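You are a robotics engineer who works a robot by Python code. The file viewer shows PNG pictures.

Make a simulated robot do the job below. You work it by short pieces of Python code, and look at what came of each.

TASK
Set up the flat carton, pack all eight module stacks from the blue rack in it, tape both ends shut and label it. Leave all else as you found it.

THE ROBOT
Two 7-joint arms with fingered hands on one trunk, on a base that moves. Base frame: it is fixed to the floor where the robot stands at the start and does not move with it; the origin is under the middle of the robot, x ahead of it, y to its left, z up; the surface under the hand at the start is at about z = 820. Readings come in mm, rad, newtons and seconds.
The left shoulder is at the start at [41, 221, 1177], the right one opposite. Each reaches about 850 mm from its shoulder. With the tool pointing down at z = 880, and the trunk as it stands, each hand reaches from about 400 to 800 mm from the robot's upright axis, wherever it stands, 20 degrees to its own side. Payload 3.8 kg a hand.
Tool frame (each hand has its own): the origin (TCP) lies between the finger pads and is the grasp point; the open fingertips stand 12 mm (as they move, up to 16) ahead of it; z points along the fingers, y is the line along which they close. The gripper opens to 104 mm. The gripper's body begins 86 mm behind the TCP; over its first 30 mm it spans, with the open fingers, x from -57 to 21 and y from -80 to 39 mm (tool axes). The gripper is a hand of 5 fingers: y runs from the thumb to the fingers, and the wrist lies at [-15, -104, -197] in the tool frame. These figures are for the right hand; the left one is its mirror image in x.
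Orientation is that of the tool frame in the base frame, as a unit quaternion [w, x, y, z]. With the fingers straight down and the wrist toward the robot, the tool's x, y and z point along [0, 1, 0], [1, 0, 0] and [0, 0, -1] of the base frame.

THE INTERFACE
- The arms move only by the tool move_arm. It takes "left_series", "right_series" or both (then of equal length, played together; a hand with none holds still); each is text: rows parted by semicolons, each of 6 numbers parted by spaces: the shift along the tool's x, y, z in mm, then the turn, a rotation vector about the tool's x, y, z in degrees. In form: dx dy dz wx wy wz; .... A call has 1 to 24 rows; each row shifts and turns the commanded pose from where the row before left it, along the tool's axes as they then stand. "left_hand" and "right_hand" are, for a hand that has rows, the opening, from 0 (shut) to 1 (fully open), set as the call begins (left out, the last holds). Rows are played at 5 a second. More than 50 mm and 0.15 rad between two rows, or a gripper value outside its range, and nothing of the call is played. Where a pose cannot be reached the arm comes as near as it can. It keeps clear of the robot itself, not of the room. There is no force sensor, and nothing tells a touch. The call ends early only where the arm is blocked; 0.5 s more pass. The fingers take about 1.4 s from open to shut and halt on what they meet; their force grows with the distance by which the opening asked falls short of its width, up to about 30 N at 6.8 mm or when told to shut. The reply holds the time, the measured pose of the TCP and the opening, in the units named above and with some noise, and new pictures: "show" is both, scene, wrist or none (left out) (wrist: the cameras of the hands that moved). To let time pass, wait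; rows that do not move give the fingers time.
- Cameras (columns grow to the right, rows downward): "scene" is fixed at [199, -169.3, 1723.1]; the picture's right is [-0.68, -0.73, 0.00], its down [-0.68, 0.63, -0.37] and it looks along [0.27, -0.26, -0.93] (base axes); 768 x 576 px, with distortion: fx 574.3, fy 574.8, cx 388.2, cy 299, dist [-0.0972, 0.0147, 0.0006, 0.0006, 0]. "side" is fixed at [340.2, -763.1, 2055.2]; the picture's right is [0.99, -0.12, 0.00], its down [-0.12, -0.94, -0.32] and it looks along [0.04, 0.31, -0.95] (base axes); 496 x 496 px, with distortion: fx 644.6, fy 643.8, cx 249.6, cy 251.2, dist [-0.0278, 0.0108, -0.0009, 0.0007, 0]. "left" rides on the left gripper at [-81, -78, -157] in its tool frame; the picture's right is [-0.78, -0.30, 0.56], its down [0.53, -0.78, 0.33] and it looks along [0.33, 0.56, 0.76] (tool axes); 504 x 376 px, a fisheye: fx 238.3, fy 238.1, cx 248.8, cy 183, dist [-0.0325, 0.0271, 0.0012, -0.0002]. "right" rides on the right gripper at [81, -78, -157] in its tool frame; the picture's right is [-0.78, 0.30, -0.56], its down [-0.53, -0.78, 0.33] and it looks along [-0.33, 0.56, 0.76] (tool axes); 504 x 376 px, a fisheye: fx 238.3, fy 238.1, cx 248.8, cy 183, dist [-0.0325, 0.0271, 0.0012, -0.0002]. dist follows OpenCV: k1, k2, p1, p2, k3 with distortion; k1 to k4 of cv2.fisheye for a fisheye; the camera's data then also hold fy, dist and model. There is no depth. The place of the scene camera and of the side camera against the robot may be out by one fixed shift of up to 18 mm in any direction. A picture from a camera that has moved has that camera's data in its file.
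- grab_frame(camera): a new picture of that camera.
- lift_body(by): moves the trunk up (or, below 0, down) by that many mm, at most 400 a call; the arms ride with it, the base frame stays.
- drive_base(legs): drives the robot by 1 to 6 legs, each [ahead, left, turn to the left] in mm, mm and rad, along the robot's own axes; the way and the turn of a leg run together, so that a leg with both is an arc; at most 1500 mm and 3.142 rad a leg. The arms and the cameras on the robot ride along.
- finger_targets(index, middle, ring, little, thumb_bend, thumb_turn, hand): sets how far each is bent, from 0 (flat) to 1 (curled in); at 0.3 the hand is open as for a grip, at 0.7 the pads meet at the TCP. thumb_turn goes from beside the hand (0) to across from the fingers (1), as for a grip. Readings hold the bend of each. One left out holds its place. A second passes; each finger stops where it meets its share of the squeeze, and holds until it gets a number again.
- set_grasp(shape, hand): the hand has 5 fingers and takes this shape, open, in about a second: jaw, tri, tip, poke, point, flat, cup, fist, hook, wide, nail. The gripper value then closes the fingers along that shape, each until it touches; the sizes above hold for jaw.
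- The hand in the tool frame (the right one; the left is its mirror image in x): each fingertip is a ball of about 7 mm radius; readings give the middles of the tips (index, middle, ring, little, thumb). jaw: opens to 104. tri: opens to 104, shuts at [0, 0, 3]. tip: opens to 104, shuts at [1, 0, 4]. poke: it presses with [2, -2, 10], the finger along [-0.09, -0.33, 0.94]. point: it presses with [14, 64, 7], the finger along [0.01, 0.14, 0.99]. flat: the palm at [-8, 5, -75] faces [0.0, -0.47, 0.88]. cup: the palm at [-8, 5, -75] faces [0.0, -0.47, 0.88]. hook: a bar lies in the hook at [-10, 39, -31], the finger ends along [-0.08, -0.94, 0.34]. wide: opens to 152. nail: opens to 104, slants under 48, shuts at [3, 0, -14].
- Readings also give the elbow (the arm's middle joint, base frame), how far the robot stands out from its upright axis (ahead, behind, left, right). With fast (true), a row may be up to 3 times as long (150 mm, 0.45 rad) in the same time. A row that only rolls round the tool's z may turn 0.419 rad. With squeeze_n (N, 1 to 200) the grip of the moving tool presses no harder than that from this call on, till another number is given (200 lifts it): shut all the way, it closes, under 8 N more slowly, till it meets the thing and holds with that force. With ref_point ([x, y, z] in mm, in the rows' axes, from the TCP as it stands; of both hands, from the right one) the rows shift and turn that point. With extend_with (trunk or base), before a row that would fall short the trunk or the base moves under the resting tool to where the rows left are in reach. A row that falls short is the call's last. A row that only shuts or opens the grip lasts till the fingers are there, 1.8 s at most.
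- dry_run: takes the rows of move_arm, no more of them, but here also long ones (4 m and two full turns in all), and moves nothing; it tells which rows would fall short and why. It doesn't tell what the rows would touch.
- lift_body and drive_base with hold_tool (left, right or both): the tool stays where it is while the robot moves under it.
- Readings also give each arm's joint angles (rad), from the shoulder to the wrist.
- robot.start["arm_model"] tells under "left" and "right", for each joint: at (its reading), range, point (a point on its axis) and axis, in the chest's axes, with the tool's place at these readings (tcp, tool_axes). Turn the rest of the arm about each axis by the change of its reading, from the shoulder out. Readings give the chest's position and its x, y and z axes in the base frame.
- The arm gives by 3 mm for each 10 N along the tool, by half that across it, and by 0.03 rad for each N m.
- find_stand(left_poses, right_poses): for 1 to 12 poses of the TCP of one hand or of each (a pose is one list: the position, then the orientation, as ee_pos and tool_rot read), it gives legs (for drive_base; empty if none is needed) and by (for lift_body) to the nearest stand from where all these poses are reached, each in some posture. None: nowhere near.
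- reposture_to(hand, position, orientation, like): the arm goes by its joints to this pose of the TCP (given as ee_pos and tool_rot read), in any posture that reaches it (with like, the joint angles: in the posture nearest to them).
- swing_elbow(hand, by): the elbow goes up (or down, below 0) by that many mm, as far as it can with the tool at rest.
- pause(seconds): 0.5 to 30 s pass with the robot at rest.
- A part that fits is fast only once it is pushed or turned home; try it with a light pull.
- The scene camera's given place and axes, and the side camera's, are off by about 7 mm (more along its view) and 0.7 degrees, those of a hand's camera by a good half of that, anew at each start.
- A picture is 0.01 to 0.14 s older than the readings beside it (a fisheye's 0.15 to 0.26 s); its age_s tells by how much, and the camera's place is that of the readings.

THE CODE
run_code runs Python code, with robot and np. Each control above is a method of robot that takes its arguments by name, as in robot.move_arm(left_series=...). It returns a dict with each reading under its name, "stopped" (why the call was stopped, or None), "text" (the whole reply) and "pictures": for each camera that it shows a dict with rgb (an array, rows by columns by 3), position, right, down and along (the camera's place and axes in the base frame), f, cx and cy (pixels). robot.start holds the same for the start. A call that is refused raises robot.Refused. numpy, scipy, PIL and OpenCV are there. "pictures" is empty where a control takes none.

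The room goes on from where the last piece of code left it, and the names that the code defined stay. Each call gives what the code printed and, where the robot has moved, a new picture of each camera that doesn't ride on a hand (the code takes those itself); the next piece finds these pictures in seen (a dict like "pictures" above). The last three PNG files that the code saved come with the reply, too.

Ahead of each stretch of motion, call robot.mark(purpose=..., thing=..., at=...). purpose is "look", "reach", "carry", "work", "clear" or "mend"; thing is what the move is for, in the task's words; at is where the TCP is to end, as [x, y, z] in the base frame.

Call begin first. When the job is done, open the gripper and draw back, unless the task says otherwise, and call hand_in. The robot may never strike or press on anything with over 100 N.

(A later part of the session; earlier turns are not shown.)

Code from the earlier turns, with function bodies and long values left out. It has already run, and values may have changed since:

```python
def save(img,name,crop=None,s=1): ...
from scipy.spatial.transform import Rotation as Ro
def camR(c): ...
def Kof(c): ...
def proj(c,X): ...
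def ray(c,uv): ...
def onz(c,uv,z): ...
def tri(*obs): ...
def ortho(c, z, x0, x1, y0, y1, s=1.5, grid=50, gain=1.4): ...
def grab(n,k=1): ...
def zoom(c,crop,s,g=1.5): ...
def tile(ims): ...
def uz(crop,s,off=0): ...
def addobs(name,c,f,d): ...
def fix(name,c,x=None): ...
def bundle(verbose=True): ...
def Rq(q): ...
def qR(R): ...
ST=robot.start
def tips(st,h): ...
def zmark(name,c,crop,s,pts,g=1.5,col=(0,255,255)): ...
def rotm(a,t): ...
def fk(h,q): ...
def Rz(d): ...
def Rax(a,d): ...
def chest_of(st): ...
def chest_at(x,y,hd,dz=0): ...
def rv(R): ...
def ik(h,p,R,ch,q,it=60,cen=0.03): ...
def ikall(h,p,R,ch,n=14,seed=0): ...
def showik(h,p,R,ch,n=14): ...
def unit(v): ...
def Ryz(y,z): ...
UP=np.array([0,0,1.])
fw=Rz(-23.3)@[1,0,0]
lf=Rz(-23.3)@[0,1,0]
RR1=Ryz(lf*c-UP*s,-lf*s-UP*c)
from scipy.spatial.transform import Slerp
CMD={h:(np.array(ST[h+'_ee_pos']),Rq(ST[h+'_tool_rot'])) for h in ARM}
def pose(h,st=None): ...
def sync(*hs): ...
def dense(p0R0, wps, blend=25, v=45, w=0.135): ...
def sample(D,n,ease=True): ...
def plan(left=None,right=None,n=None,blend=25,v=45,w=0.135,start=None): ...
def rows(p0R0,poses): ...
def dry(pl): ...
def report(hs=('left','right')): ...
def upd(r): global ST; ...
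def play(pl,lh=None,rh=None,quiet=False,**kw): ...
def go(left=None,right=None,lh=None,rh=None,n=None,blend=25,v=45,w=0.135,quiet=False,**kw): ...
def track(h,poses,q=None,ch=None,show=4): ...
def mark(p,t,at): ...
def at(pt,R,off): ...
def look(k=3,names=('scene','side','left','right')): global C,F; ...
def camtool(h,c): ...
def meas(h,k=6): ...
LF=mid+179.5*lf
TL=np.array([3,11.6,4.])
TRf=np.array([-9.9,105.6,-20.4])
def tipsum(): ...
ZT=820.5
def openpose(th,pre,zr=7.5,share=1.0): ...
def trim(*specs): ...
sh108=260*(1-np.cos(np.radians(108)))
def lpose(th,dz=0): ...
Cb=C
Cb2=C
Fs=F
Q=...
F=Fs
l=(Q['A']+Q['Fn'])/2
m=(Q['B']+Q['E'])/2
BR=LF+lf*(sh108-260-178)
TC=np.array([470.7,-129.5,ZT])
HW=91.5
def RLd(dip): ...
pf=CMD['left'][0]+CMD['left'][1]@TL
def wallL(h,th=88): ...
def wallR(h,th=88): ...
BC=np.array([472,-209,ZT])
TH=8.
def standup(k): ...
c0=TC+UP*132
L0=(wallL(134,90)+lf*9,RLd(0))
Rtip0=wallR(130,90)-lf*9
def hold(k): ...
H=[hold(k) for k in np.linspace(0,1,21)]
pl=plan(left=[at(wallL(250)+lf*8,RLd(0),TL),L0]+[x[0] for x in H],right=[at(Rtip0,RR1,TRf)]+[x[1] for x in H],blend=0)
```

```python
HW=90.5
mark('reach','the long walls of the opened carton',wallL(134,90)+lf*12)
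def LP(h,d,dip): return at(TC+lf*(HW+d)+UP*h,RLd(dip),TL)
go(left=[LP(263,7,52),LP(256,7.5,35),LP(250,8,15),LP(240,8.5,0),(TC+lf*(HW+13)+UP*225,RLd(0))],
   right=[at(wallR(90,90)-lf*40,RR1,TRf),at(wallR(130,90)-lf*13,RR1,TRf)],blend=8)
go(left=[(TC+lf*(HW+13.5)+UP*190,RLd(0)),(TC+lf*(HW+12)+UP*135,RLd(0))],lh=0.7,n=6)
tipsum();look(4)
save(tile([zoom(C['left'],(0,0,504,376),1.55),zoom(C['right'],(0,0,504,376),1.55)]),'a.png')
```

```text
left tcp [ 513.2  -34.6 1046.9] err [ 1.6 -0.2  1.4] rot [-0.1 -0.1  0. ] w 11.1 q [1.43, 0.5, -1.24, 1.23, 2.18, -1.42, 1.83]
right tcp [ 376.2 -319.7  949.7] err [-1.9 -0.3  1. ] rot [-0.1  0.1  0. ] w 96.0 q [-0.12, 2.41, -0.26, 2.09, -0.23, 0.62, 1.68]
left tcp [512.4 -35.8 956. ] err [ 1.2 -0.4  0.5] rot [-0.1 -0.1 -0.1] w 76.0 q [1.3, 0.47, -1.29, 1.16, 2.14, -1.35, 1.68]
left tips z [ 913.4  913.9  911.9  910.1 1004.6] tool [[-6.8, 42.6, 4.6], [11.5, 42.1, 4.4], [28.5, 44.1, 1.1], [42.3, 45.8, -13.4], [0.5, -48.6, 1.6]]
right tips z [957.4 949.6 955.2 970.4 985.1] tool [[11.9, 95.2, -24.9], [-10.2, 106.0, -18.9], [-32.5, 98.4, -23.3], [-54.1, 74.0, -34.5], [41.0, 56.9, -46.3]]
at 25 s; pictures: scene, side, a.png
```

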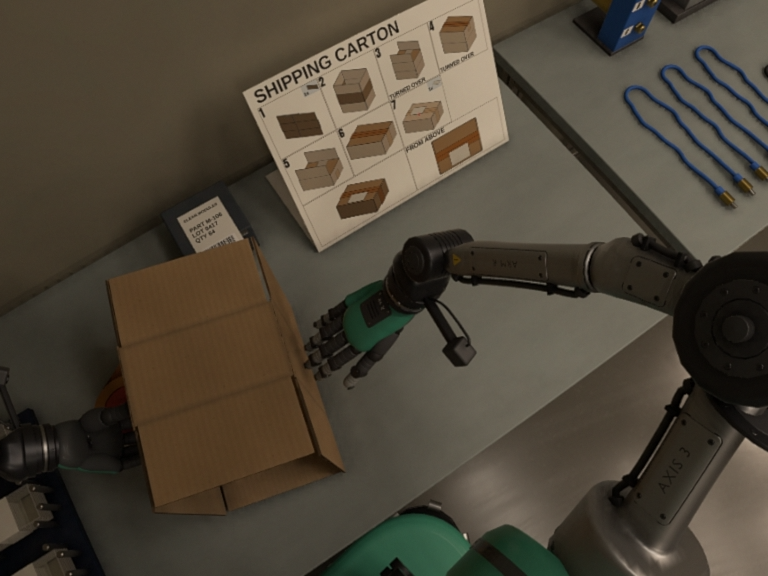

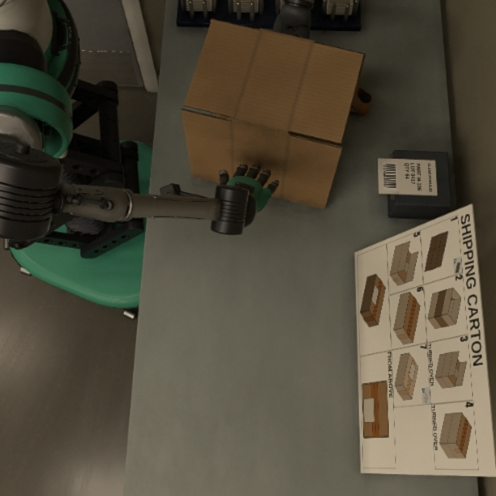

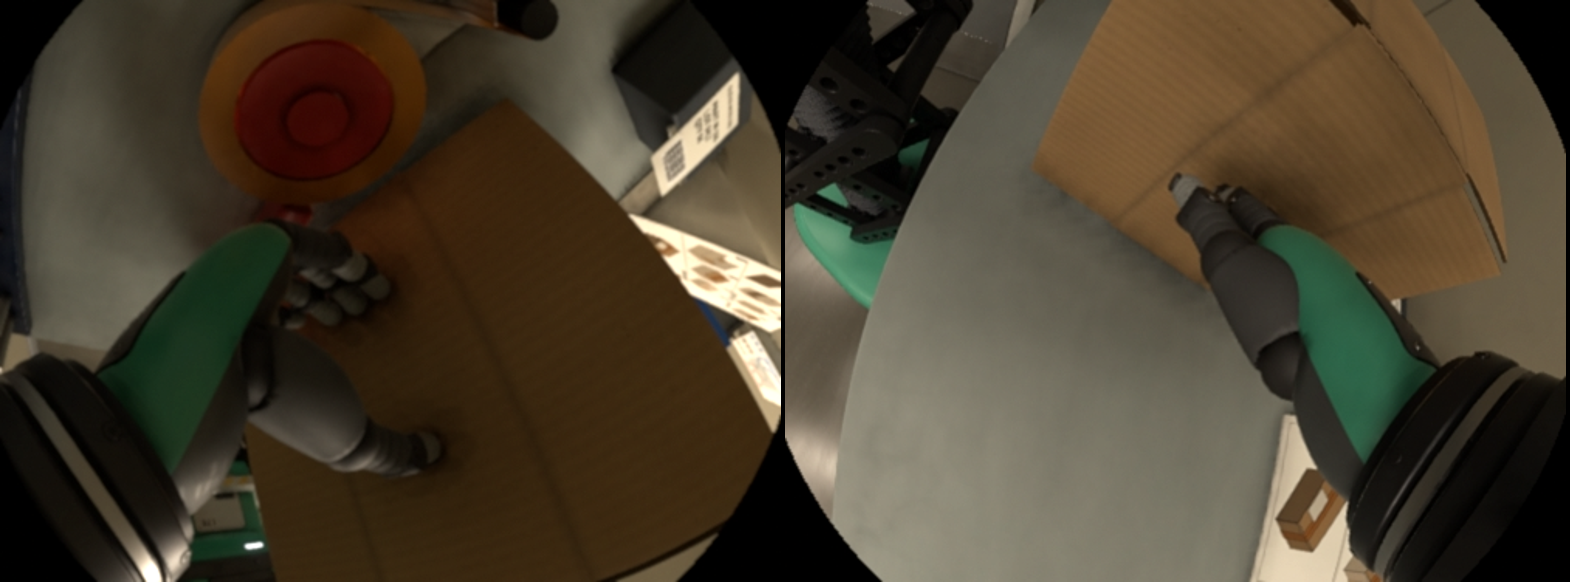

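```python
mark('carry','the opened carton, stood on end',BC+Rz(TH)@[0,100,143])
L0=(TC+lf*(HW+8.5)+UP*135,RLd(0));Rtip0=wallR(130,90)-lf*8
go(left=[L0],right=[at(Rtip0,RR1,TRf)],n=2);tipsum()
c0=TC+UP*131
play({'left':[hold(k)[0] for k in (0.03,0.1)],'right':[hold(k)[1] for k in (0.03,0.1)]});tipsum()
look(4)
save(tile([zoom(C['left'],(0,0,504,376),1.55,2),zoom(C['right'],(0,0,504,376),1.55)]),'a.png')
```

```text
left tcp [512.1 -35.9 955.9] err [2.2 2.7 0.4] rot [-0.2 -0.   0.2] w 71.5 q [1.3, 0.47, -1.29, 1.16, 2.14, -1.35, 1.68]
right tcp [ 379.4 -314.3  948.8] err [-0.7  0.5  0.1] rot [ 0.3 -0.1 -0.1] w 96.0 q [-0.12, 2.38, -0.24, 2.09, -0.3, 0.62, 1.74]
left tips z [ 913.3  912.   911.7  910.  1000.6] tool [[-6.8, 42.6, 4.6], [11.3, 43.9, 4.2], [28.5, 44.1, 1.1], [42.3, 45.8, -13.4], [-0.7, -44.7, 3.6]]
right tips z [957.3 946.  955.2 970.3 984.8] tool [[11.9, 95.2, -24.9], [-10.3, 102.2, -14.7], [-32.5, 98.4, -23.3], [-54.1, 74.0, -34.5], [41.0, 56.9, -46.3]]
left tcp [509.3 -38.8 965.2] err [ 1.5  2.3 -1.3] rot [ 0.1 -0.1  0. ] w 74.4 q [1.31, 0.49, -1.29, 1.22, 2.14, -1.32, 1.74]
right tcp [ 383.  -320.2  958.2] err [-1.5  0.1 -1.6] rot [-0.4  0.1  0.1] w 96.0 q [-0.1, 2.34, -0.22, 2.06, -0.37, 0.68, 1.79]
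left tips z [ 922.6  921.3  921.1  919.4 1009.9] tool [[-6.8, 42.6, 4.6], [11.3, 43.9, 4.2], [28.5, 44.1, 1.1], [42.3, 45.8, -13.4], [-0.7, -44.7, 3.6]]
right tips z [965.5 955.8 963.4 978.8 993.5] tool [[11.9, 95.2, -24.9], [-11.2, 101.0, -16.1], [-32.5, 98.4, -23.3], [-54.1, 74.0, -34.5], [41.0, 56.9, -46.3]]
at 27 s; pictures: scene, side, a.png
```

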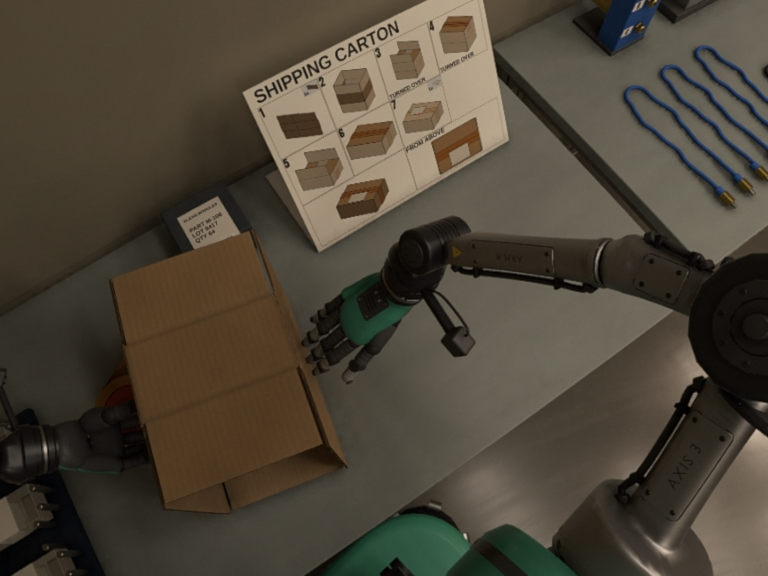

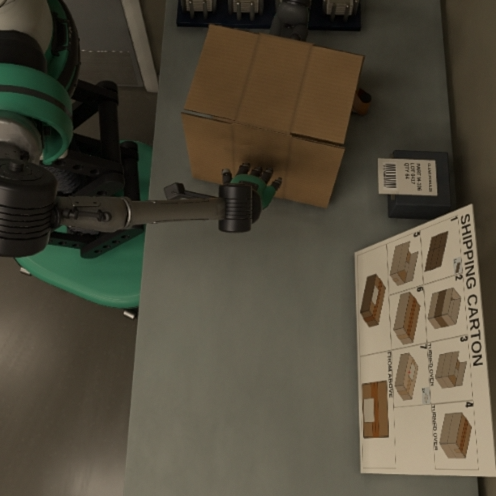

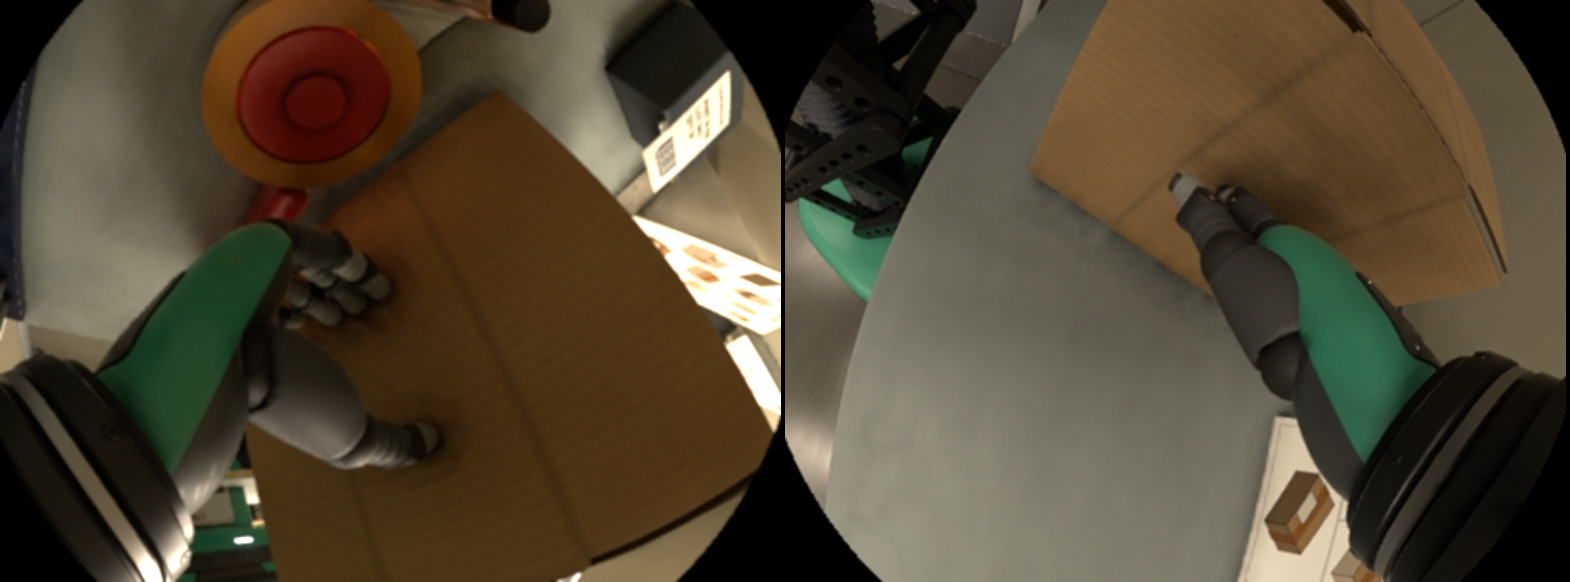

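```python
ks=np.linspace(0.1,0.95,24)[1:]
H=[hold(k) for k in ks]
pl=plan(left=[x[0] for x in H],right=[x[1] for x in H],blend=0,v=30,w=0.11);print(len(pl['left']))
play(pl);tipsum()
look(4)
save(tile([zoom(C['left'],(0,0,504,376),1.55,1.6),zoom(C['right'],(0,0,504,376),1.55)]),'a.png')
save(tile([zoom(C['scene'],(150,200,450,500),2.7),zoom(C['side'],(150,50,380,280),3.2)]),'b.png')
```

```text
17
left tcp [ 456.3 -107.   969.1] err [ 2.   4.5 -1.5] rot [ 0.4 -0.   0.2] w 71.9 q [0.41, 0.51, -0.92, 1.99, -0.41, -0.28, 2.51]
right tcp [ 492.6 -418.5  968.4] err [ 0.7 -4.2 -0.5] rot [-0.6 -0.1 -0.5] w 96.0 q [-0.71, 2.33, 0.23, 1.23, -0.32, 1.3, 1.17]
left tips z [975.9 957.9 942.4 927.  969.7] tool [[-6.8, 42.6, 4.6], [11.2, 42.2, 3.8], [26.8, 43.5, 1.4], [42.3, 45.8, -13.4], [-0.7, -44.7, 3.6]]
right tips z [ 975.4  968.3  974.2  988.  1003.5] tool [[11.9, 95.2, -24.9], [-10.6, 107.0, -19.9], [-32.8, 98.2, -24.2], [-55.0, 74.6, -33.9], [41.0, 56.9, -46.3]]
at 32 s; pictures: scene, side, a.png, b.png
```

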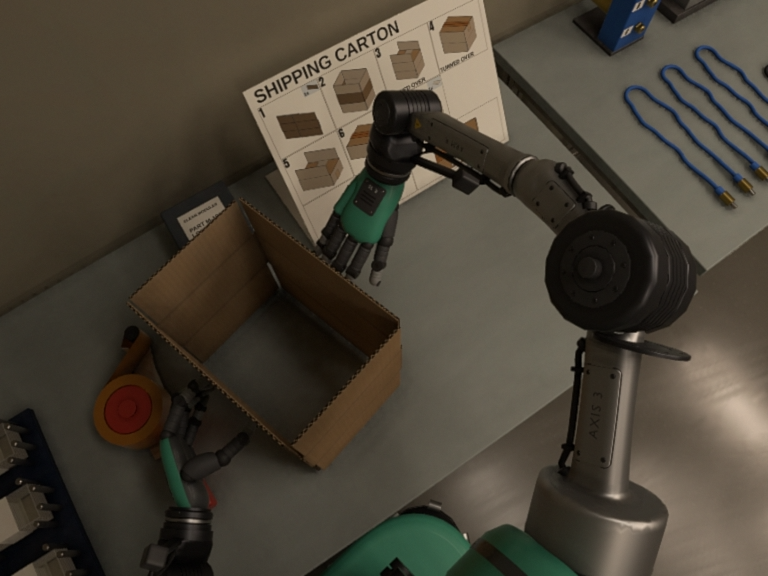

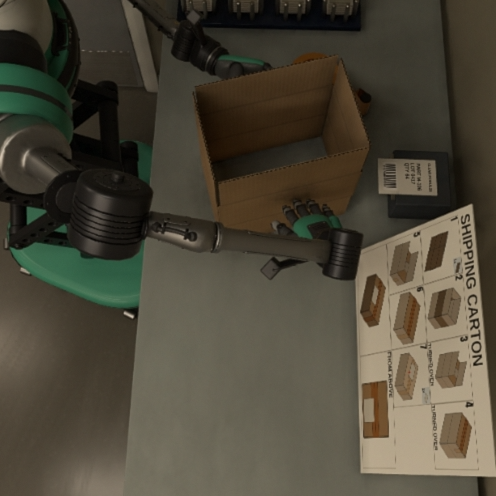

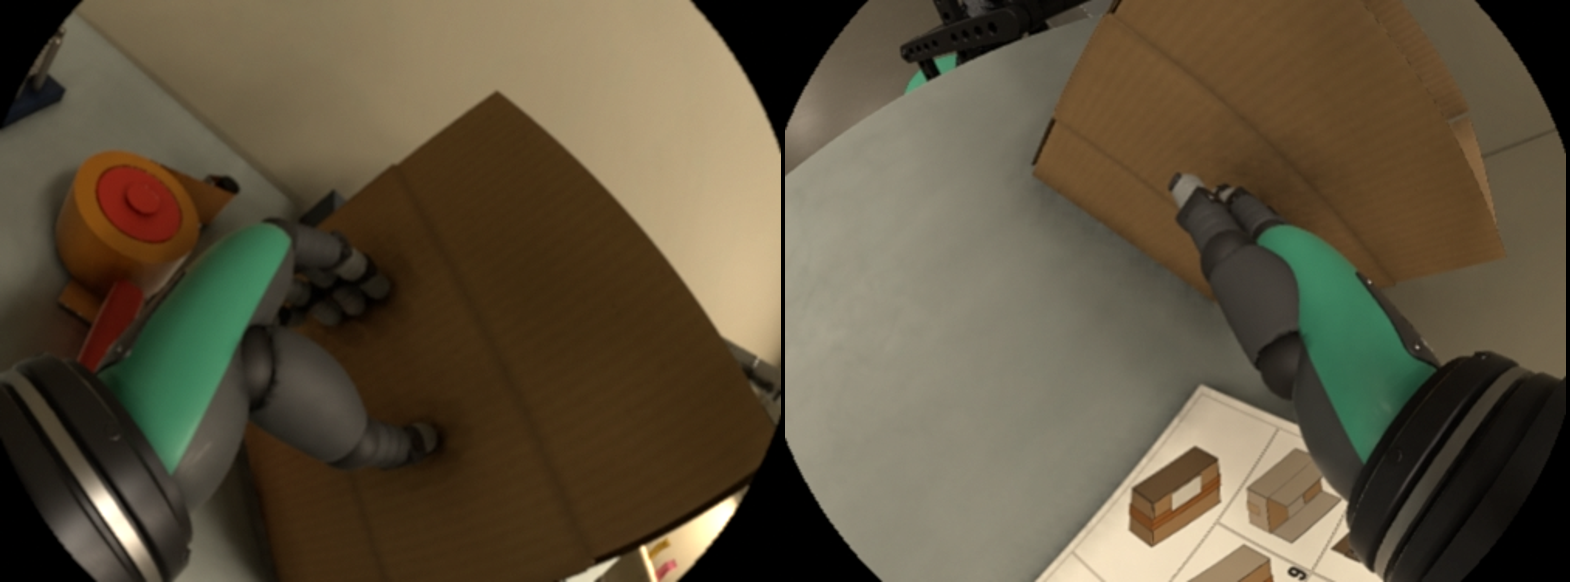

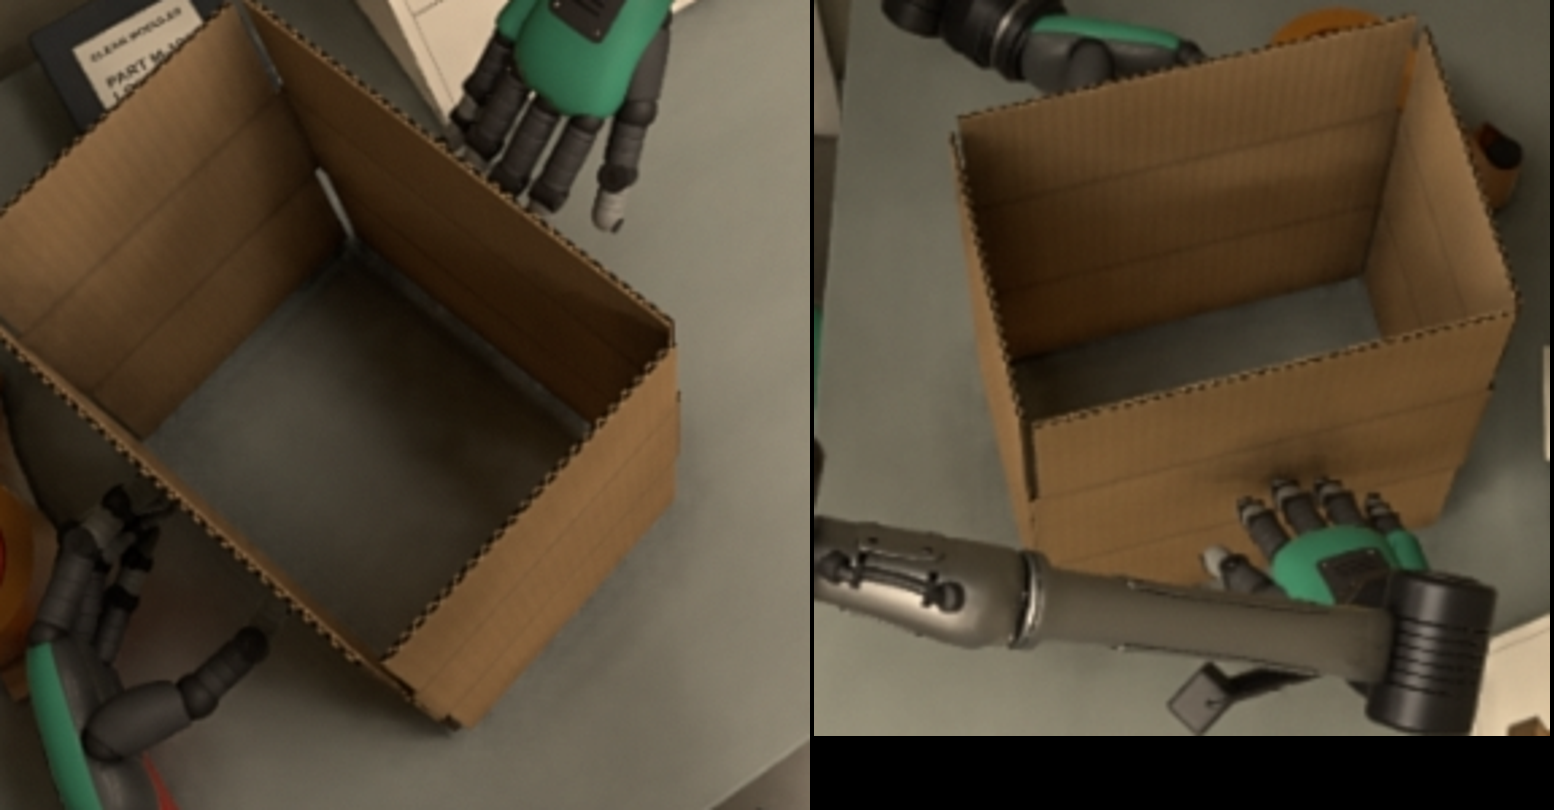

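```python
t_=Rz(TH)@[1,0,0];n_=Rz(TH)@[0,1,0]
(pL,RL),(pR,RR)=CMD['left'],CMD['right']
Cb=C;Fb=F
go(left=[(pL-UP*7+n_*2,RL)],right=[(pR-UP*7-n_*2,RR)],n=2)
mark('clear','the standing carton',pL+n_*20)
go(left=[(pL-UP*7+n_*18,RL)],right=[(pR-UP*7-n_*18,RR)],n=3)
look(4)
save(tile([ortho(Fb['scene'],ZT+288,300,650,-350,-60,2.6,grid=50),ortho(F['scene'],ZT+283,300,650,-350,-60,2.6,grid=50)]),'a.png')
save(tile([ortho(Fb['side'],ZT+288,300,650,-350,-60,2.6,grid=50),ortho(F['side'],ZT+283,300,650,-350,-60,2.6,grid=50)]),'b.png')
```

```text
left tcp [ 455.9 -105.3  964.8] err [1.9 4.2 1.2] rot [ 0.4 -0.1  0.1] w 73.5 q [0.39, 0.5, -0.91, 1.98, -0.42, -0.26, 2.5]
right tcp [ 492.5 -419.3  960.6] err [ 0.4 -3.  -1.3] rot [-0.5 -0.1 -0.4] w 96.0 q [-0.73, 2.32, 0.23, 1.22, -0.32, 1.29, 1.16]
left tcp [451.9 -95.5 963.6] err [ 0.1 -1.8 -0. ] rot [ 0.  -0.1 -0.1] w 74.5 q [0.36, 0.54, -0.89, 2.0, -0.41, -0.24, 2.5]
right tcp [ 495.6 -430.4  961.2] err [ 1.2  1.7 -0.7] rot [ 0.1 -0.1 -0. ] w 96.0 q [-0.76, 2.32, 0.25, 1.16, -0.31, 1.33, 1.12]
at 34 s; pictures: scene, side, a.png, b.png
```

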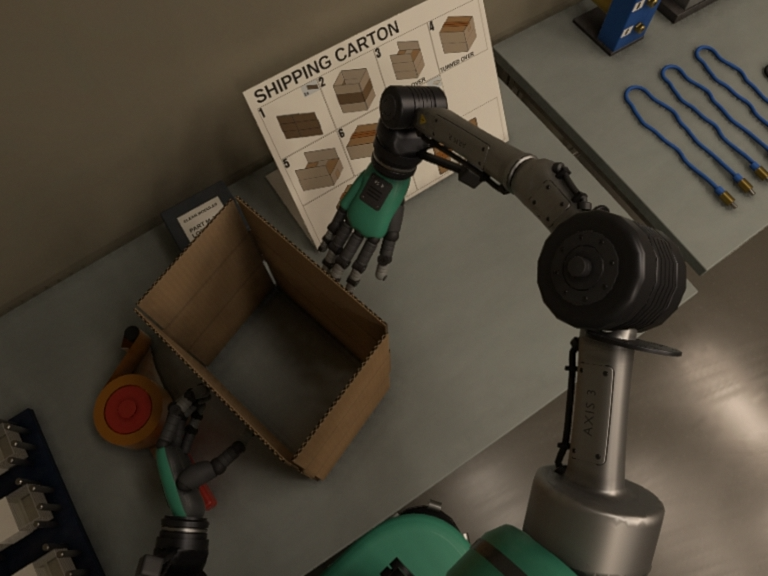

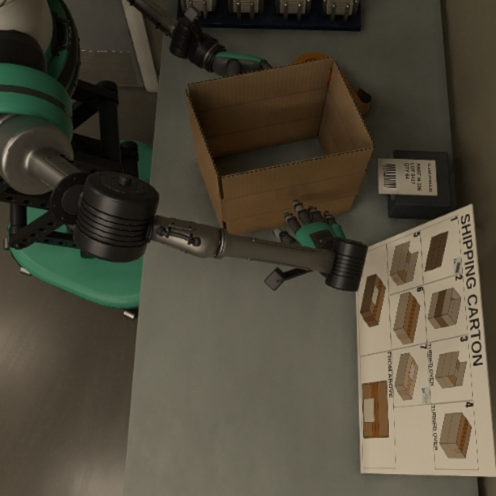

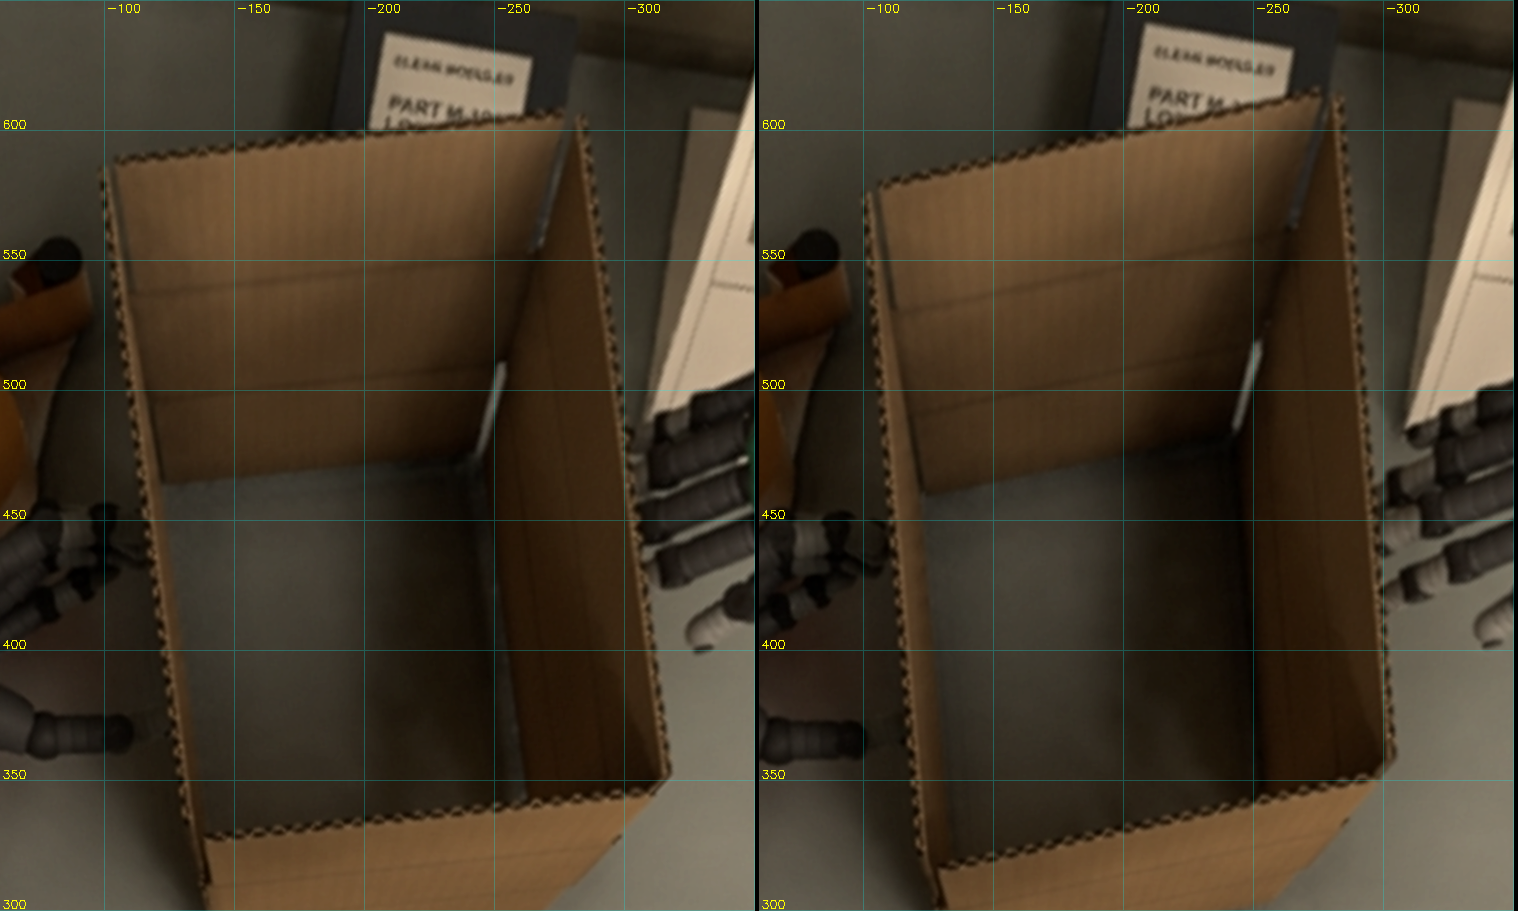

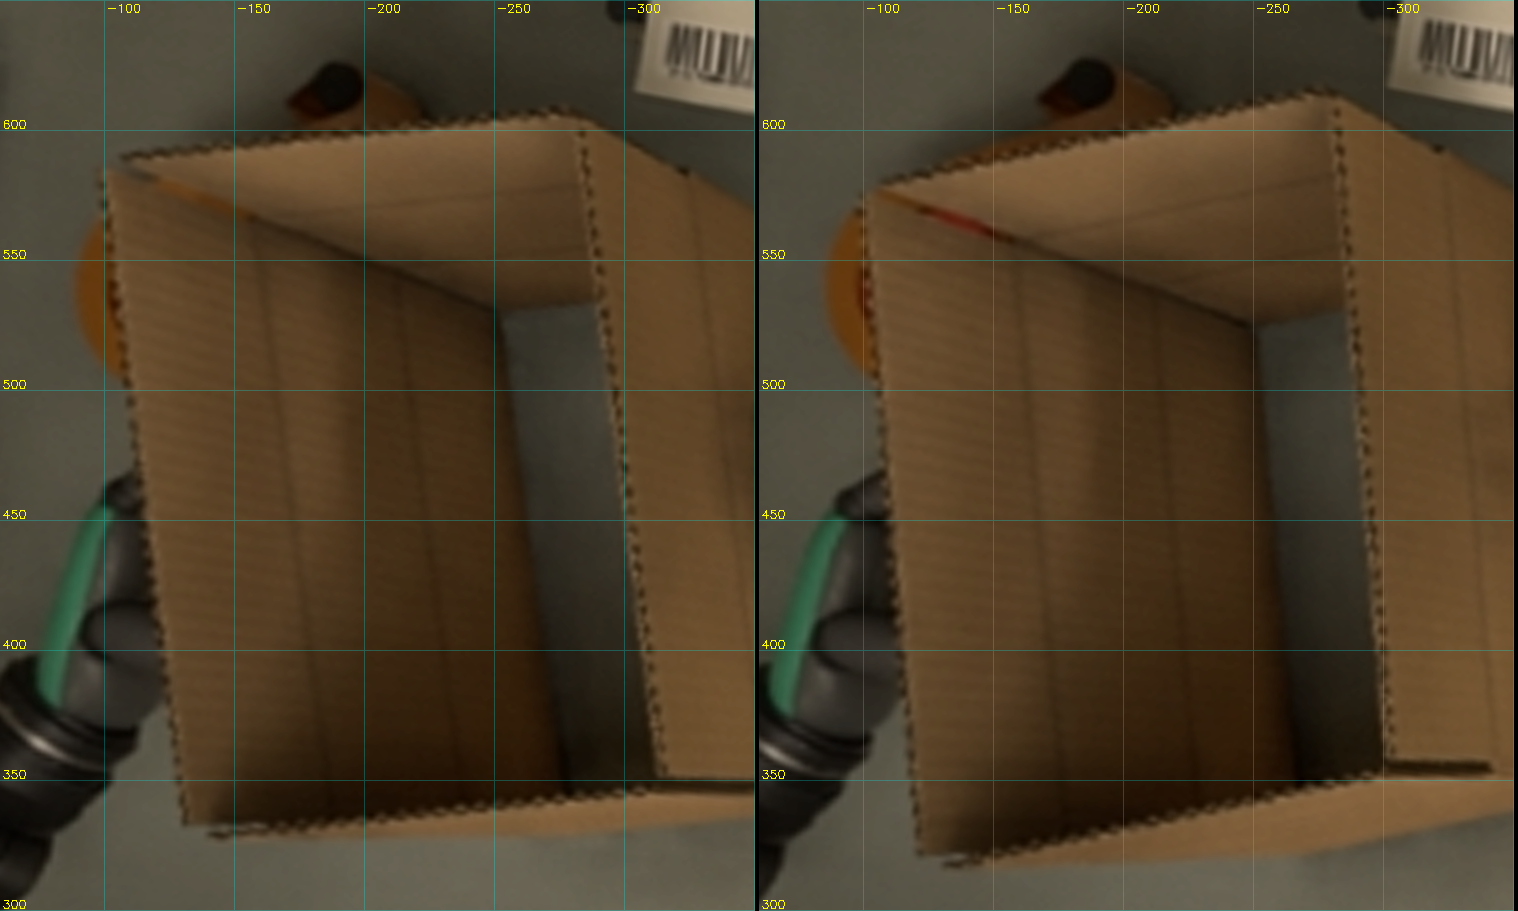

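```python
BC=np.array([468,-202,ZT]);TH=8.
def B(t,n,z): return BC+t_*t+n_*n+UP*z
def gunR(al): s,c=np.sin(np.radians(al)),np.cos(np.radians(al));x=-(s*t_+c*UP);y=c*t_-s*UP;return np.c_[x,y,np.cross(x,y)]
ROL=np.array([213,40,-25.])
def tapeposes(top): return [at(B(*p),gunR(a),ROL) for p,a in[((-160,0,top-45),0),((-143,0,top+12),0),((0,0,top+12),10),((143,0,top+12),35),((143,0,top-50),45),((170,0,top-60),30)]]
RPICK=Ryz(Rz(-7)@[0,-1,0],-UP)
def flatR(d,slope):
    a=np.radians(slope-28);d=unit(d);return Ryz(d*np.cos(a)-UP*np.sin(a),-d*np.sin(a)-UP*np.cos(a))
RD=lambda hdg:Ryz(Rz(hdg)@[1,0,0],-UP)
def margins(h,poses,ch,q):
    out=[]
    for p,R in poses:
        o=ikall(h,p,R,ch,6);out.append('%.2f'%o[0][2] if o else ' -- ')
    return ' '.join(out)
for base in [(-15,15,-25,0),(-15,15,-25,100),(-50,0,-25,60),(-30,40,-35,60),(-60,-40,-15,60)]:
    ch=chest_at(*base);print(base)
    print('  tape1',margins('left',tapeposes(191),ch,None),'| tape2',margins('left',tapeposes(103),ch,None))
    print('  gun, rack',margins('left',[(np.array([475,10,860]),RPICK),(np.array([690,340,885]),RD(-9)),(np.array([380,390,885]),RD(-9)),(B(95,-45,70),RD(8)),(B(-95,-45,70),RD(8)),(B(140,0,250),RD(8))],ch,None),
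      '| right',margins('right',[at(B(-140,0,250),flatR(t_,65),TRf),at(B(0,-100,255),flatR(n_,50),TRf),at(B(70,0,198),flatR(n_,40),TRf),at(B(70,0,110),flatR(n_,40),TRf)],ch,None))
```

```text
(-15, 15, -25, 0)
  tape1  --  0.11 0.30 0.86 0.88 0.68 | tape2  --   --  0.31 0.70 0.90 0.53
  gun, rack 0.62 0.43 0.15 0.49 0.34  --  | right 0.29  --   --   -- 
(-15, 15, -25, 100)
  tape1  --   --  0.31 0.68 0.90 0.52 | tape2 0.34 0.22 0.39 0.53 0.86 0.63
  gun, rack 0.80 0.47 0.33 0.40 0.30 0.63 | right 0.37 0.16  --   -- 
(-50, 0, -25, 60)
  tape1  --  0.07 0.35 0.83 0.91 0.78 | tape2 0.22  --  0.40 0.79 0.80 0.82
  gun, rack 0.82 0.59 0.36 0.46 0.40 0.64 | right 0.40  --   --   -- 
(-30, 40, -35, 60)
  tape1  --  0.09 0.26 0.64 0.85 0.51 | tape2 0.25  --  0.31 0.53 0.85 0.51
  gun, rack 0.68 0.57 0.22 0.63 0.47 0.55 | right 0.39  --   --   -- 
(-60, -40, -15, 60)
  tape1  --   --  0.00 0.86 0.47 0.84 | tape2 0.21 0.13  --  0.85  --  0.75
  gun, rack 0.82 0.51 0.40 0.28 0.33 0.49 | right 0.39 0.29  --   --
at 34 s; pictures: none, as the robot has not moved
```

```python
def tapeposes(top): return [at(B(*p),gunR(a),ROL) for p,a in[((-160,0,top-45),15),((-143,0,top+12),15),((0,0,top+12),20),((143,0,top+12),30),((143,0,top-50),30),((160,0,top-60),0)]]
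SEED={'left':[[.4,.5,-.9,2,-.4,-.3,2.5],[1.3,.5,-1.3,1.5,2,-1.3,1.7],[1.2,.3,-1.2,1.9,.5,-1.7,.5],[1.2,.6,-1.2,1.8,-1.5,1.1,-1.],[1.5,.8,-1.5,2,1.2,-.5,1],[1,1.2,-1.2,2,0,-1,1]],
'right':[[-.7,2.3,.2,1.2,-.3,1.3,1.1],[.2,2,-1,1.6,0,1,1],[1,1.2,-1,1.6,-1.4,1.3,1.8],[1,.5,1.2,1.8,1.5,1.2,0],[1,.5,1.2,1.8,-1,-1.2,-1],[.4,.5,.9,2,.4,.3,-2.5]]}
def best(h,p,R,ch):
    o=[ik(h,p,R,ch,s,50) for s in SEED[h]];o=[r for r in o if r[1]<3]
    return max(o,key=lambda r:r[2]) if o else None
def margins(h,poses,ch,q=None):
    o=[best(h,p,R,ch) for p,R in poses];return ' '.join('%.2f'%r[2] if r else ' -- ' for r in o)
d60=Rz(60)@[1,0,0]
for base in [(4,-1,0,0),(0,-90,-9,0),(-30,-120,-9,0),(-30,-120,-9,80),(-40,-100,0,50),(-20,-60,-15,50)]:
    ch=chest_at(*base);print(base)
    print('  tape1',margins('left',tapeposes(191),ch),'| tape2',margins('left',tapeposes(103),ch))
    print('  gun, rack',margins('left',[(np.array([475,10,860]),RPICK),(np.array([690,340,885]),RD(-9)),(np.array([380,390,885]),RD(-9)),(B(95,-45,70),RD(8)),(B(-95,-45,70),RD(8)),(B(140,0,250),RD(8))],ch),
      '| right',margins('right',[at(B(-140,0,250),flatR(t_,65),TRf),at(B(0,-100,255),flatR(n_,50),TRf),at(B(70,0,198),flatR(d60,40),TRf),at(B(70,0,110),flatR(d60,40),TRf)],ch))
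```

```text
(4, -1, 0, 0)
  tape1 0.21 0.21 0.35 0.48 0.51 0.41 | tape2 0.29 0.25 0.36 0.51 0.50 0.41
  gun, rack 0.84 0.93 0.28  --   --   --  | right 0.06 0.30 0.35 0.40
(0, -90, -9, 0)
  tape1  --   --  0.39 0.99 0.97 0.65 | tape2  --   --  0.36 0.93 0.87 0.71
  gun, rack 0.78 0.88 0.41 0.50 0.35 0.61 | right 0.26 0.33 0.41 0.48
(-30, -120, -9, 0)
  tape1  --   --  0.45 0.98 1.01 0.73 | tape2  --   --  0.41 1.01 1.00 0.80
  gun, rack 0.92 0.27 0.51 0.56 0.45 0.65 | right 0.35 0.34 0.44 0.49
(-30, -120, -9, 80)
  tape1  --   --  0.41 1.01 1.00 0.79 | tape2 0.07 0.01 0.45 0.99 0.95 0.90
  gun, rack 1.00  --  0.65 0.51 0.42 0.67 | right 0.28 0.45 0.48 0.52
(-40, -100, 0, 50)
  tape1 0.10 0.13 0.58 0.63 0.63 0.69 | tape2 0.18 0.15 0.59 0.62 0.58 0.72
  gun, rack 0.91  --  0.73 0.14 0.32 0.31 | right 0.20 0.38 0.39 0.45
(-20, -60, -15, 50)
  tape1  --  0.01 0.40 0.94 0.88 0.70 | tape2 0.08 0.03 0.41 0.87 0.87 0.75
  gun, rack 0.86 0.89 0.43 0.49 0.35 0.65 | right 0.31 0.36 0.45 0.49
at 34 s; pictures: none, as the robot has not moved
```

```python
for base in [(-70,-110,-7,0),(-70,-110,-7,60),(-80,-130,-3,40),(-100,-130,-9,40),(-60,-150,0,40),(-50,-180,0,40)]:
    ch=chest_at(*base);print(base)
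    print('  tape1',margins('left',tapeposes(191),ch),'| tape2',margins('left',tapeposes(103),ch))
    print('  gun, flaps',margins('left',[(np.array([475,10,860]),RPICK),(B(150,0,250),RD(0)),(B(79,0,165),RD(0)),(B(0,110,250),RD(-70))],ch),
      '| right',margins('right',[at(B(-140,0,250),flatR(t_,65),TRf),at(B(0,-100,255),flatR(n_,50),TRf),at(B(70,0,198),flatR(d60,40),TRf),at(B(70,0,110),flatR(d60,40),TRf)],ch))
ch=chest_at(-70,-110,-7,40)
for p,R in tapeposes(191):
    r=best('left',p,R,ch);print(p.round(),None if r is None else (np.round(r[0],2).tolist(),r[3].round()))
```

```text
(-70, -110, -7, 0)
  tape1 0.06 0.14 0.65 0.75 0.77 0.83 | tape2 0.09 0.10 0.61 0.78 0.76 0.85
  gun, flaps 0.86 0.48 0.64 0.76 | right 0.33 0.29 0.38 0.44
(-70, -110, -7, 60)
  tape1 0.07 0.10 0.62 0.77 0.77 0.84 | tape2 0.17 0.14 0.64 0.76 0.70 0.86
  gun, flaps 0.91 0.50 0.65 0.79 | right 0.40 0.38 0.42 0.48
(-80, -130, -3, 40)
  tape1 0.10 0.15 0.70 0.61 0.62 0.86 | tape2 0.17 0.16 0.71 0.61 0.55 0.87
  gun, flaps 0.83 0.38 0.58 0.80 | right 0.38 0.37 0.40 0.46
(-100, -130, -9, 40)
  tape1 0.08 0.13 0.68 0.71 0.74 0.97 | tape2 0.15 0.14 0.69 0.72 0.63 0.98
  gun, flaps 0.84 0.53 0.71 0.81 | right 0.40 0.28 0.42 0.50
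(-60, -150, 0, 40)
  tape1 0.04 0.09 0.65 0.65 0.65 0.88 | tape2 0.12 0.10 0.65 0.65 0.60 0.89
  gun, flaps 0.82 0.44 0.61 0.80 | right 0.35 0.40 0.42 0.47
(-50, -180, 0, 40)
  tape1  --  0.01 0.57 0.76 0.76 0.95 | tape2 0.04 0.02 0.58 0.75 0.71 1.02
  gun, flaps 0.80 0.58 0.70 0.78 | right 0.37 0.43 0.45 0.49
[ 329. -247. 1183.] ([0.36, 0.13, -0.63, 2.45, 0.13, -1.15, 1.96], array([ 91., 113., 941.]))
[ 346. -244. 1240.] ([0.62, 0.12, -0.59, 2.4, 0.25, -1.3, 2.06], array([159., 105., 975.]))
[ 506. -222. 1237.] ([0.92, 0.3, -0.51, 1.89, 0.66, -1.01, 2.0], array([ 223.,  151., 1040.]))
[ 684. -197. 1228.] ([1.57, 0.37, -1.15, 0.93, -1.49, 0.59, -1.54], array([ 283.,  150., 1199.]))
[ 684. -197. 1166.] ([1.46, 0.37, -1.15, 0.95, -1.48, 0.51, -1.62], array([ 279.,  153., 1168.]))
[ 590. -210. 1164.] ([0.97, 0.44, -0.75, 1.53, 0.79, -0.35, 1.65], array([ 226.,  184., 1056.]))
at 34 s; pictures: none, as the robot has not moved
```

```python
def basepose(st=None): b=(st or ST)['robot x, y, heading'];return np.array([b[0],b[1],0.]),np.degrees(b[2])
def premove(pR,new):
    # where the hand must be now, so that it is at pR after the base has moved to new=(x,y,heading)
    b,h=basepose();M=Rz(h-new[2]);return b+M@(pR[0]-np.array([new[0],new[1],0.])),M@pR[1]
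def legto(new):
    b,h=basepose();d=np.array([new[0],new[1],0.])-b;a=np.radians(new[2]-h)
    v=Rz(-h-np.degrees(a)/2)@d*(1 if abs(a)<1e-4 else (a/2)/np.sin(a/2));return [float(v[0]),float(v[1]),float(a)]
NB=(-100,-115,-7)
RLc=Ryz(-n_,-UP);RRc=Ryz(n_,-UP)
hl=premove((B(160,-15,315),RLc),NB);hr=premove((B(-195,15,315),RRc),NB);print(hl[0],hr[0],legto(NB))
pL,RL=CMD['left'];pR,RR=CMD['right']
Rm=Slerp([0,1],Ro.from_matrix([RL,hl[1]]))([0.5]).as_matrix()[0]
pl=plan(left=[(B(20,165,290),Rm),hl],right=[(B(-20,-215,320),RRc),hr],blend=40)
dry(pl);ql=track('left',pl['left']);qr=track('right',pl['right'])
```

```text
[ 736.7    6.7 1135.5] [ 385.9  -55.2 1135.5] [-96.61727723532094, -120.44636185791606, -0.11917304763960307]
dry n=16: left hand would fall short: row 14, 15, 16 (row 14: the arm is stretched; short by 32.0 mm and 0.122 rad; no clear posture reaches the last pose from here; it does with the base 200.0 mm ahead and 0.0 to the left; with extend_with the robot looks for a place from which the rows are in reach)
left fingertips at the last pose, as now bent (base frame): [[743.0, -37.0, 1132.0], [760.0, -33.0, 1132.0], [775.0, -29.0, 1134.0], [790.0, -27.0, 1149.0], [726.0, 49.0, 1132.0]]
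right fingertips at the last pose, as now bent (base frame): [[349.0, 35.0, 1160.0], [367.0, 56.0, 1160.0], [392.0, 49.0, 1159.0], [419.0, 31.0, 1169.0], [332.0, -9.0, 1182.0]]
   3 [1.08, 0.88, -1.28, 2.08, 0.53, -0.18, 1.82] e 0 m 0.43 [ 217.  428. 1067.]
   7 [2.42, 0.68, -2.39, 1.92, 0.6, 0.31, 2.1] e 0 m 0.18 [ 233.  388. 1323.]
   11 [2.1, 0.32, -2.08, 0.97, -0.26, 0.96, 2.45] e 0 m 0.49 [ 307.  290. 1282.]
   15 [1.97, 0.08, -1.87, 0.45, -0.59, 1.29, 2.15] e 113 m 0.42 [ 325.  215. 1254.]
left worst margin 0.18 err 113 step 0.51
   3 [-0.61, 2.26, 0.4, 1.06, -0.35, 1.65, 1.27] e 0 m 0.30 [ 190. -438. 1307.]
   7 [-0.4, 2.23, 0.49, 1.42, -0.35, 1.55, 1.55] e 0 m 0.34 [ 157. -444. 1330.]
   11 [-0.42, 2.28, 0.68, 1.75, -0.35, 1.3, 1.8] e 0 m 0.28 [ 164. -430. 1344.]
   15 [-0.55, 2.44, 0.93, 1.85, -0.35, 1.1, 2.02] e 0 m 0.12 [ 201. -390. 1357.]
right worst margin 0.12 err 0 step 0.15
at 34 s; pictures: scene, side
```

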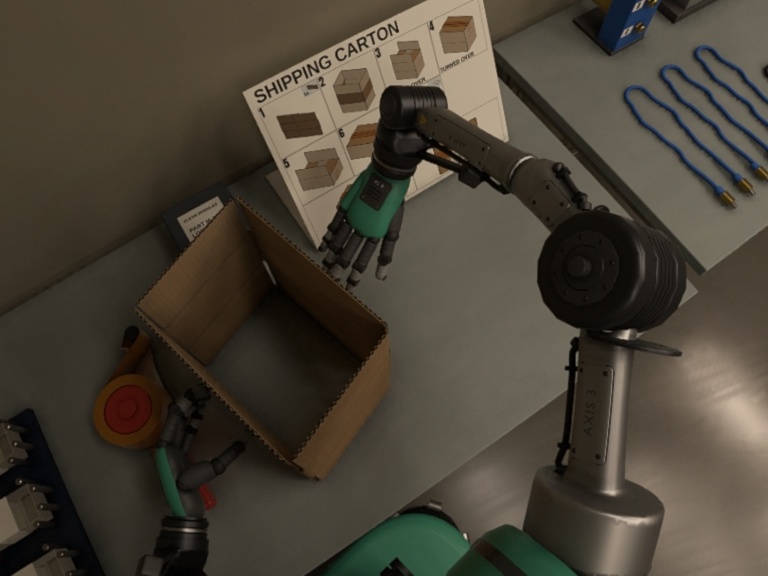

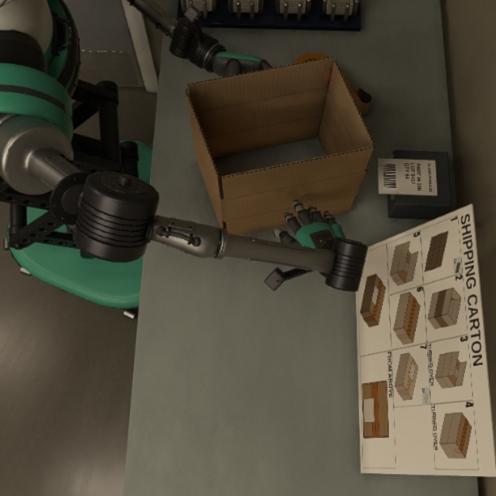

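```python
SHUT={'right':np.array([[6,7,4],[-11,7,4],[-27,8,0],[-42,10,-12],[0,-8,3],[-50,20,-40],[0,-30,-25],[8,30,-22],[-28,32,-22]],float)}
SHUT['left']=SHUT['right']*[-1,1,1]
def flappose(h,R,hinge,inward,phi,r,side,S=None,ref=1,rad=7.5):
    # hand (turned as R) on the outer face of a flap that leans phi from upright toward inward
    S=SHUT[h] if S is None else S;a=np.radians(phi);al=inward*np.sin(a)+UP*np.cos(a);nr=-inward*np.cos(a)+UP*np.sin(a)
    W=S@R.T;along=(W-W[ref])@al+r;ok=along<95
    d=rad-(W[ok]@nr).min();p=hinge+side+al*(r-W[ref]@al)+nr*d
    return p,R
def tiltR(hdg,tilt):
    y=Rz(hdg)@[1,0,0];a=np.radians(tilt);return Ryz(y*np.cos(a)-UP*np.sin(a),-y*np.sin(a)-UP*np.cos(a))
RLc=tiltR(TH-90,8);RRc=tiltR(TH+64,8)
PH=[(0,58),(15,58),(30,58),(45,58),(60,60),(75,63),(90,67),(102,70),(113,73),(121,74)]
FL=[flappose('left',RLc,B(-131.5,0,188),t_,f,r,n_*10) for f,r in PH]
FR=[flappose('right',RRc,B(131.5,0,188),-t_,f,r-8*(f>60),-n_*10) for f,r in PH]
def inB(p): d=np.array(p)-BC;return np.array([d@t_,d@n_,d[2]])
for a,b in zip(FL,FR): print(inB(a[0]),inB(b[0]))
Rm=Slerp([0,1],Ro.from_matrix([RL,RLc]))([0.45]).as_matrix()[0]
l0=(FL[0][0]-t_*12,RLc);r0=(FR[0][0]+t_*14,RRc)
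pl=plan(left=[(B(-90,175,230),Rm),(B(-215,120,262),RLc),l0],right=[(B(60,-200,215),RRc),(B(180,-140,262),RRc),r0],blend=30)
p2=plan(left=FL,right=FR,start={'left':l0,'right':r0},blend=0,v=16)
dry({h:pl[h]+p2[h] for h in pl});ql=track('left',pl['left']+p2['left']);qr=track('right',pl['right']+p2['right'])
```

```text
[-181.    10.   250.9] [150.5 -10.  250.9]
[-159.8   10.   257.6] [125.5 -10.  254.8]
[-136.6   10.   256.5] [107.8 -10.  253.5]
[-114.6   10.   247. ] [ 90.7 -10.  246.9]
[-96.6  10.  233.5] [ 74.4 -10.  236. ]
[-83.7  10.  216.9] [ 68.7 -10.  218.2]
[-75.5  10.  200.4] [ 59.8 -10.  200.4]
[-71.7  10.  189.2] [ 56.6 -10.  187.4]
[-69.8  10.  177.4] [ 55.1 -10.  176.6]
[-70.7  10.  168.8] [ 56.1 -10.  169.2]
dry n=32: right hand would fall short: row 9, 10, 11, 12, 13, 14, 15, 16 (row 9: joint 1, 2 at its end (1 is at the shoulder); short by 16.0 mm and 0.0 rad; another posture of the arm reaches the last pose; with extend_with the robot looks for a place from which the rows are in reach)
left fingertips at the last pose, as now bent (base frame): [[397.0, -245.0, 980.0], [414.0, -244.0, 980.0], [430.0, -242.0, 983.0], [445.0, -244.0, 997.0], [391.0, -159.0, 993.0]]
right fingertips at the last pose, as now bent (base frame): [[544.0, -106.0, 1001.0], [570.0, -99.0, 999.0], [587.0, -118.0, 1000.0], [601.0, -146.0, 1013.0], [506.0, -131.0, 1028.0]]
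   3 [0.8, 0.9, -1.15, 2.21, 0.37, -0.22, 1.84] e 0 m 0.31 [ 180.  433. 1030.]
   7 [2.03, 1.01, -2.07, 2.34, 1.55, -0.08, 0.89] e 0 m 0.18 [ 212.  455. 1225.]
   11 [1.78, 0.83, -1.53, 2.32, 1.61, -0.69, 0.64] e 0 m 0.19 [ 259.  416. 1201.]
   15 [1.85, 0.43, -1.37, 2.21, 1.65, -1.13, 0.53] e 0 m 0.30 [ 313.  317. 1231.]
   19 [1.89, -0.03, -1.42, 1.74, 1.61, -1.2, 0.39] e 0 m 0.37 [ 325.  182. 1242.]
   23 [1.84, -0.01, -1.4, 1.61, 1.64, -1.23, 0.22] e 0 m 0.40 [ 328.  191. 1230.]
   27 [1.74, 0.01, -1.43, 1.5, 1.59, -1.21, 0.07] e 0 m 0.41 [ 332.  194. 1201.]
   31 [1.63, 0.01, -1.46, 1.47, 1.49, -1.17, 0.02] e 0 m 0.41 [ 333.  196. 1166.]
left worst margin 0.17 err 0 step 0.48
   3 [-0.78, 2.3, 0.41, 1.1, -0.37, 1.32, 1.42] e 0 m 0.26 [ 217. -430. 1285.]
   7 [-0.84, 2.39, 0.54, 0.97, -0.36, 1.31, 1.69] e 0 m 0.17 [ 238. -409. 1288.]
   11 [-1.15, 2.57, 0.89, 0.34, -0.46, 1.57, 1.72] e 106 m 0.00 [ 292. -361. 1239.]
   15 [-1.15, 2.57, 0.98, 0.03, -0.3, 2.01, 1.46] e 301 m 0.00 [ 292. -359. 1241.]
   19 [-1.15, 2.57, 1.06, 0.03, -0.14, 2.01, 1.41] e 414 m 0.00 [ 292. -358. 1243.]
   23 [-1.15, 2.57, 1.09, 0.03, -0.04, 2.01, 1.49] e 427 m 0.00 [ 292. -358. 1244.]
   27 [-1.15, 2.57, 1.13, 0.03, 0.06, 2.01, 1.62] e 487 m 0.00 [ 292. -357. 1245.]
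   31 [-1.15, 2.57, 1.16, 0.03, 0.12, 2.01, 1.73] e 558 m 0.00 [ 292. -357. 1246.]
right worst margin 0.00 err 558 step 0.30
at 34 s; pictures: scene, side
```

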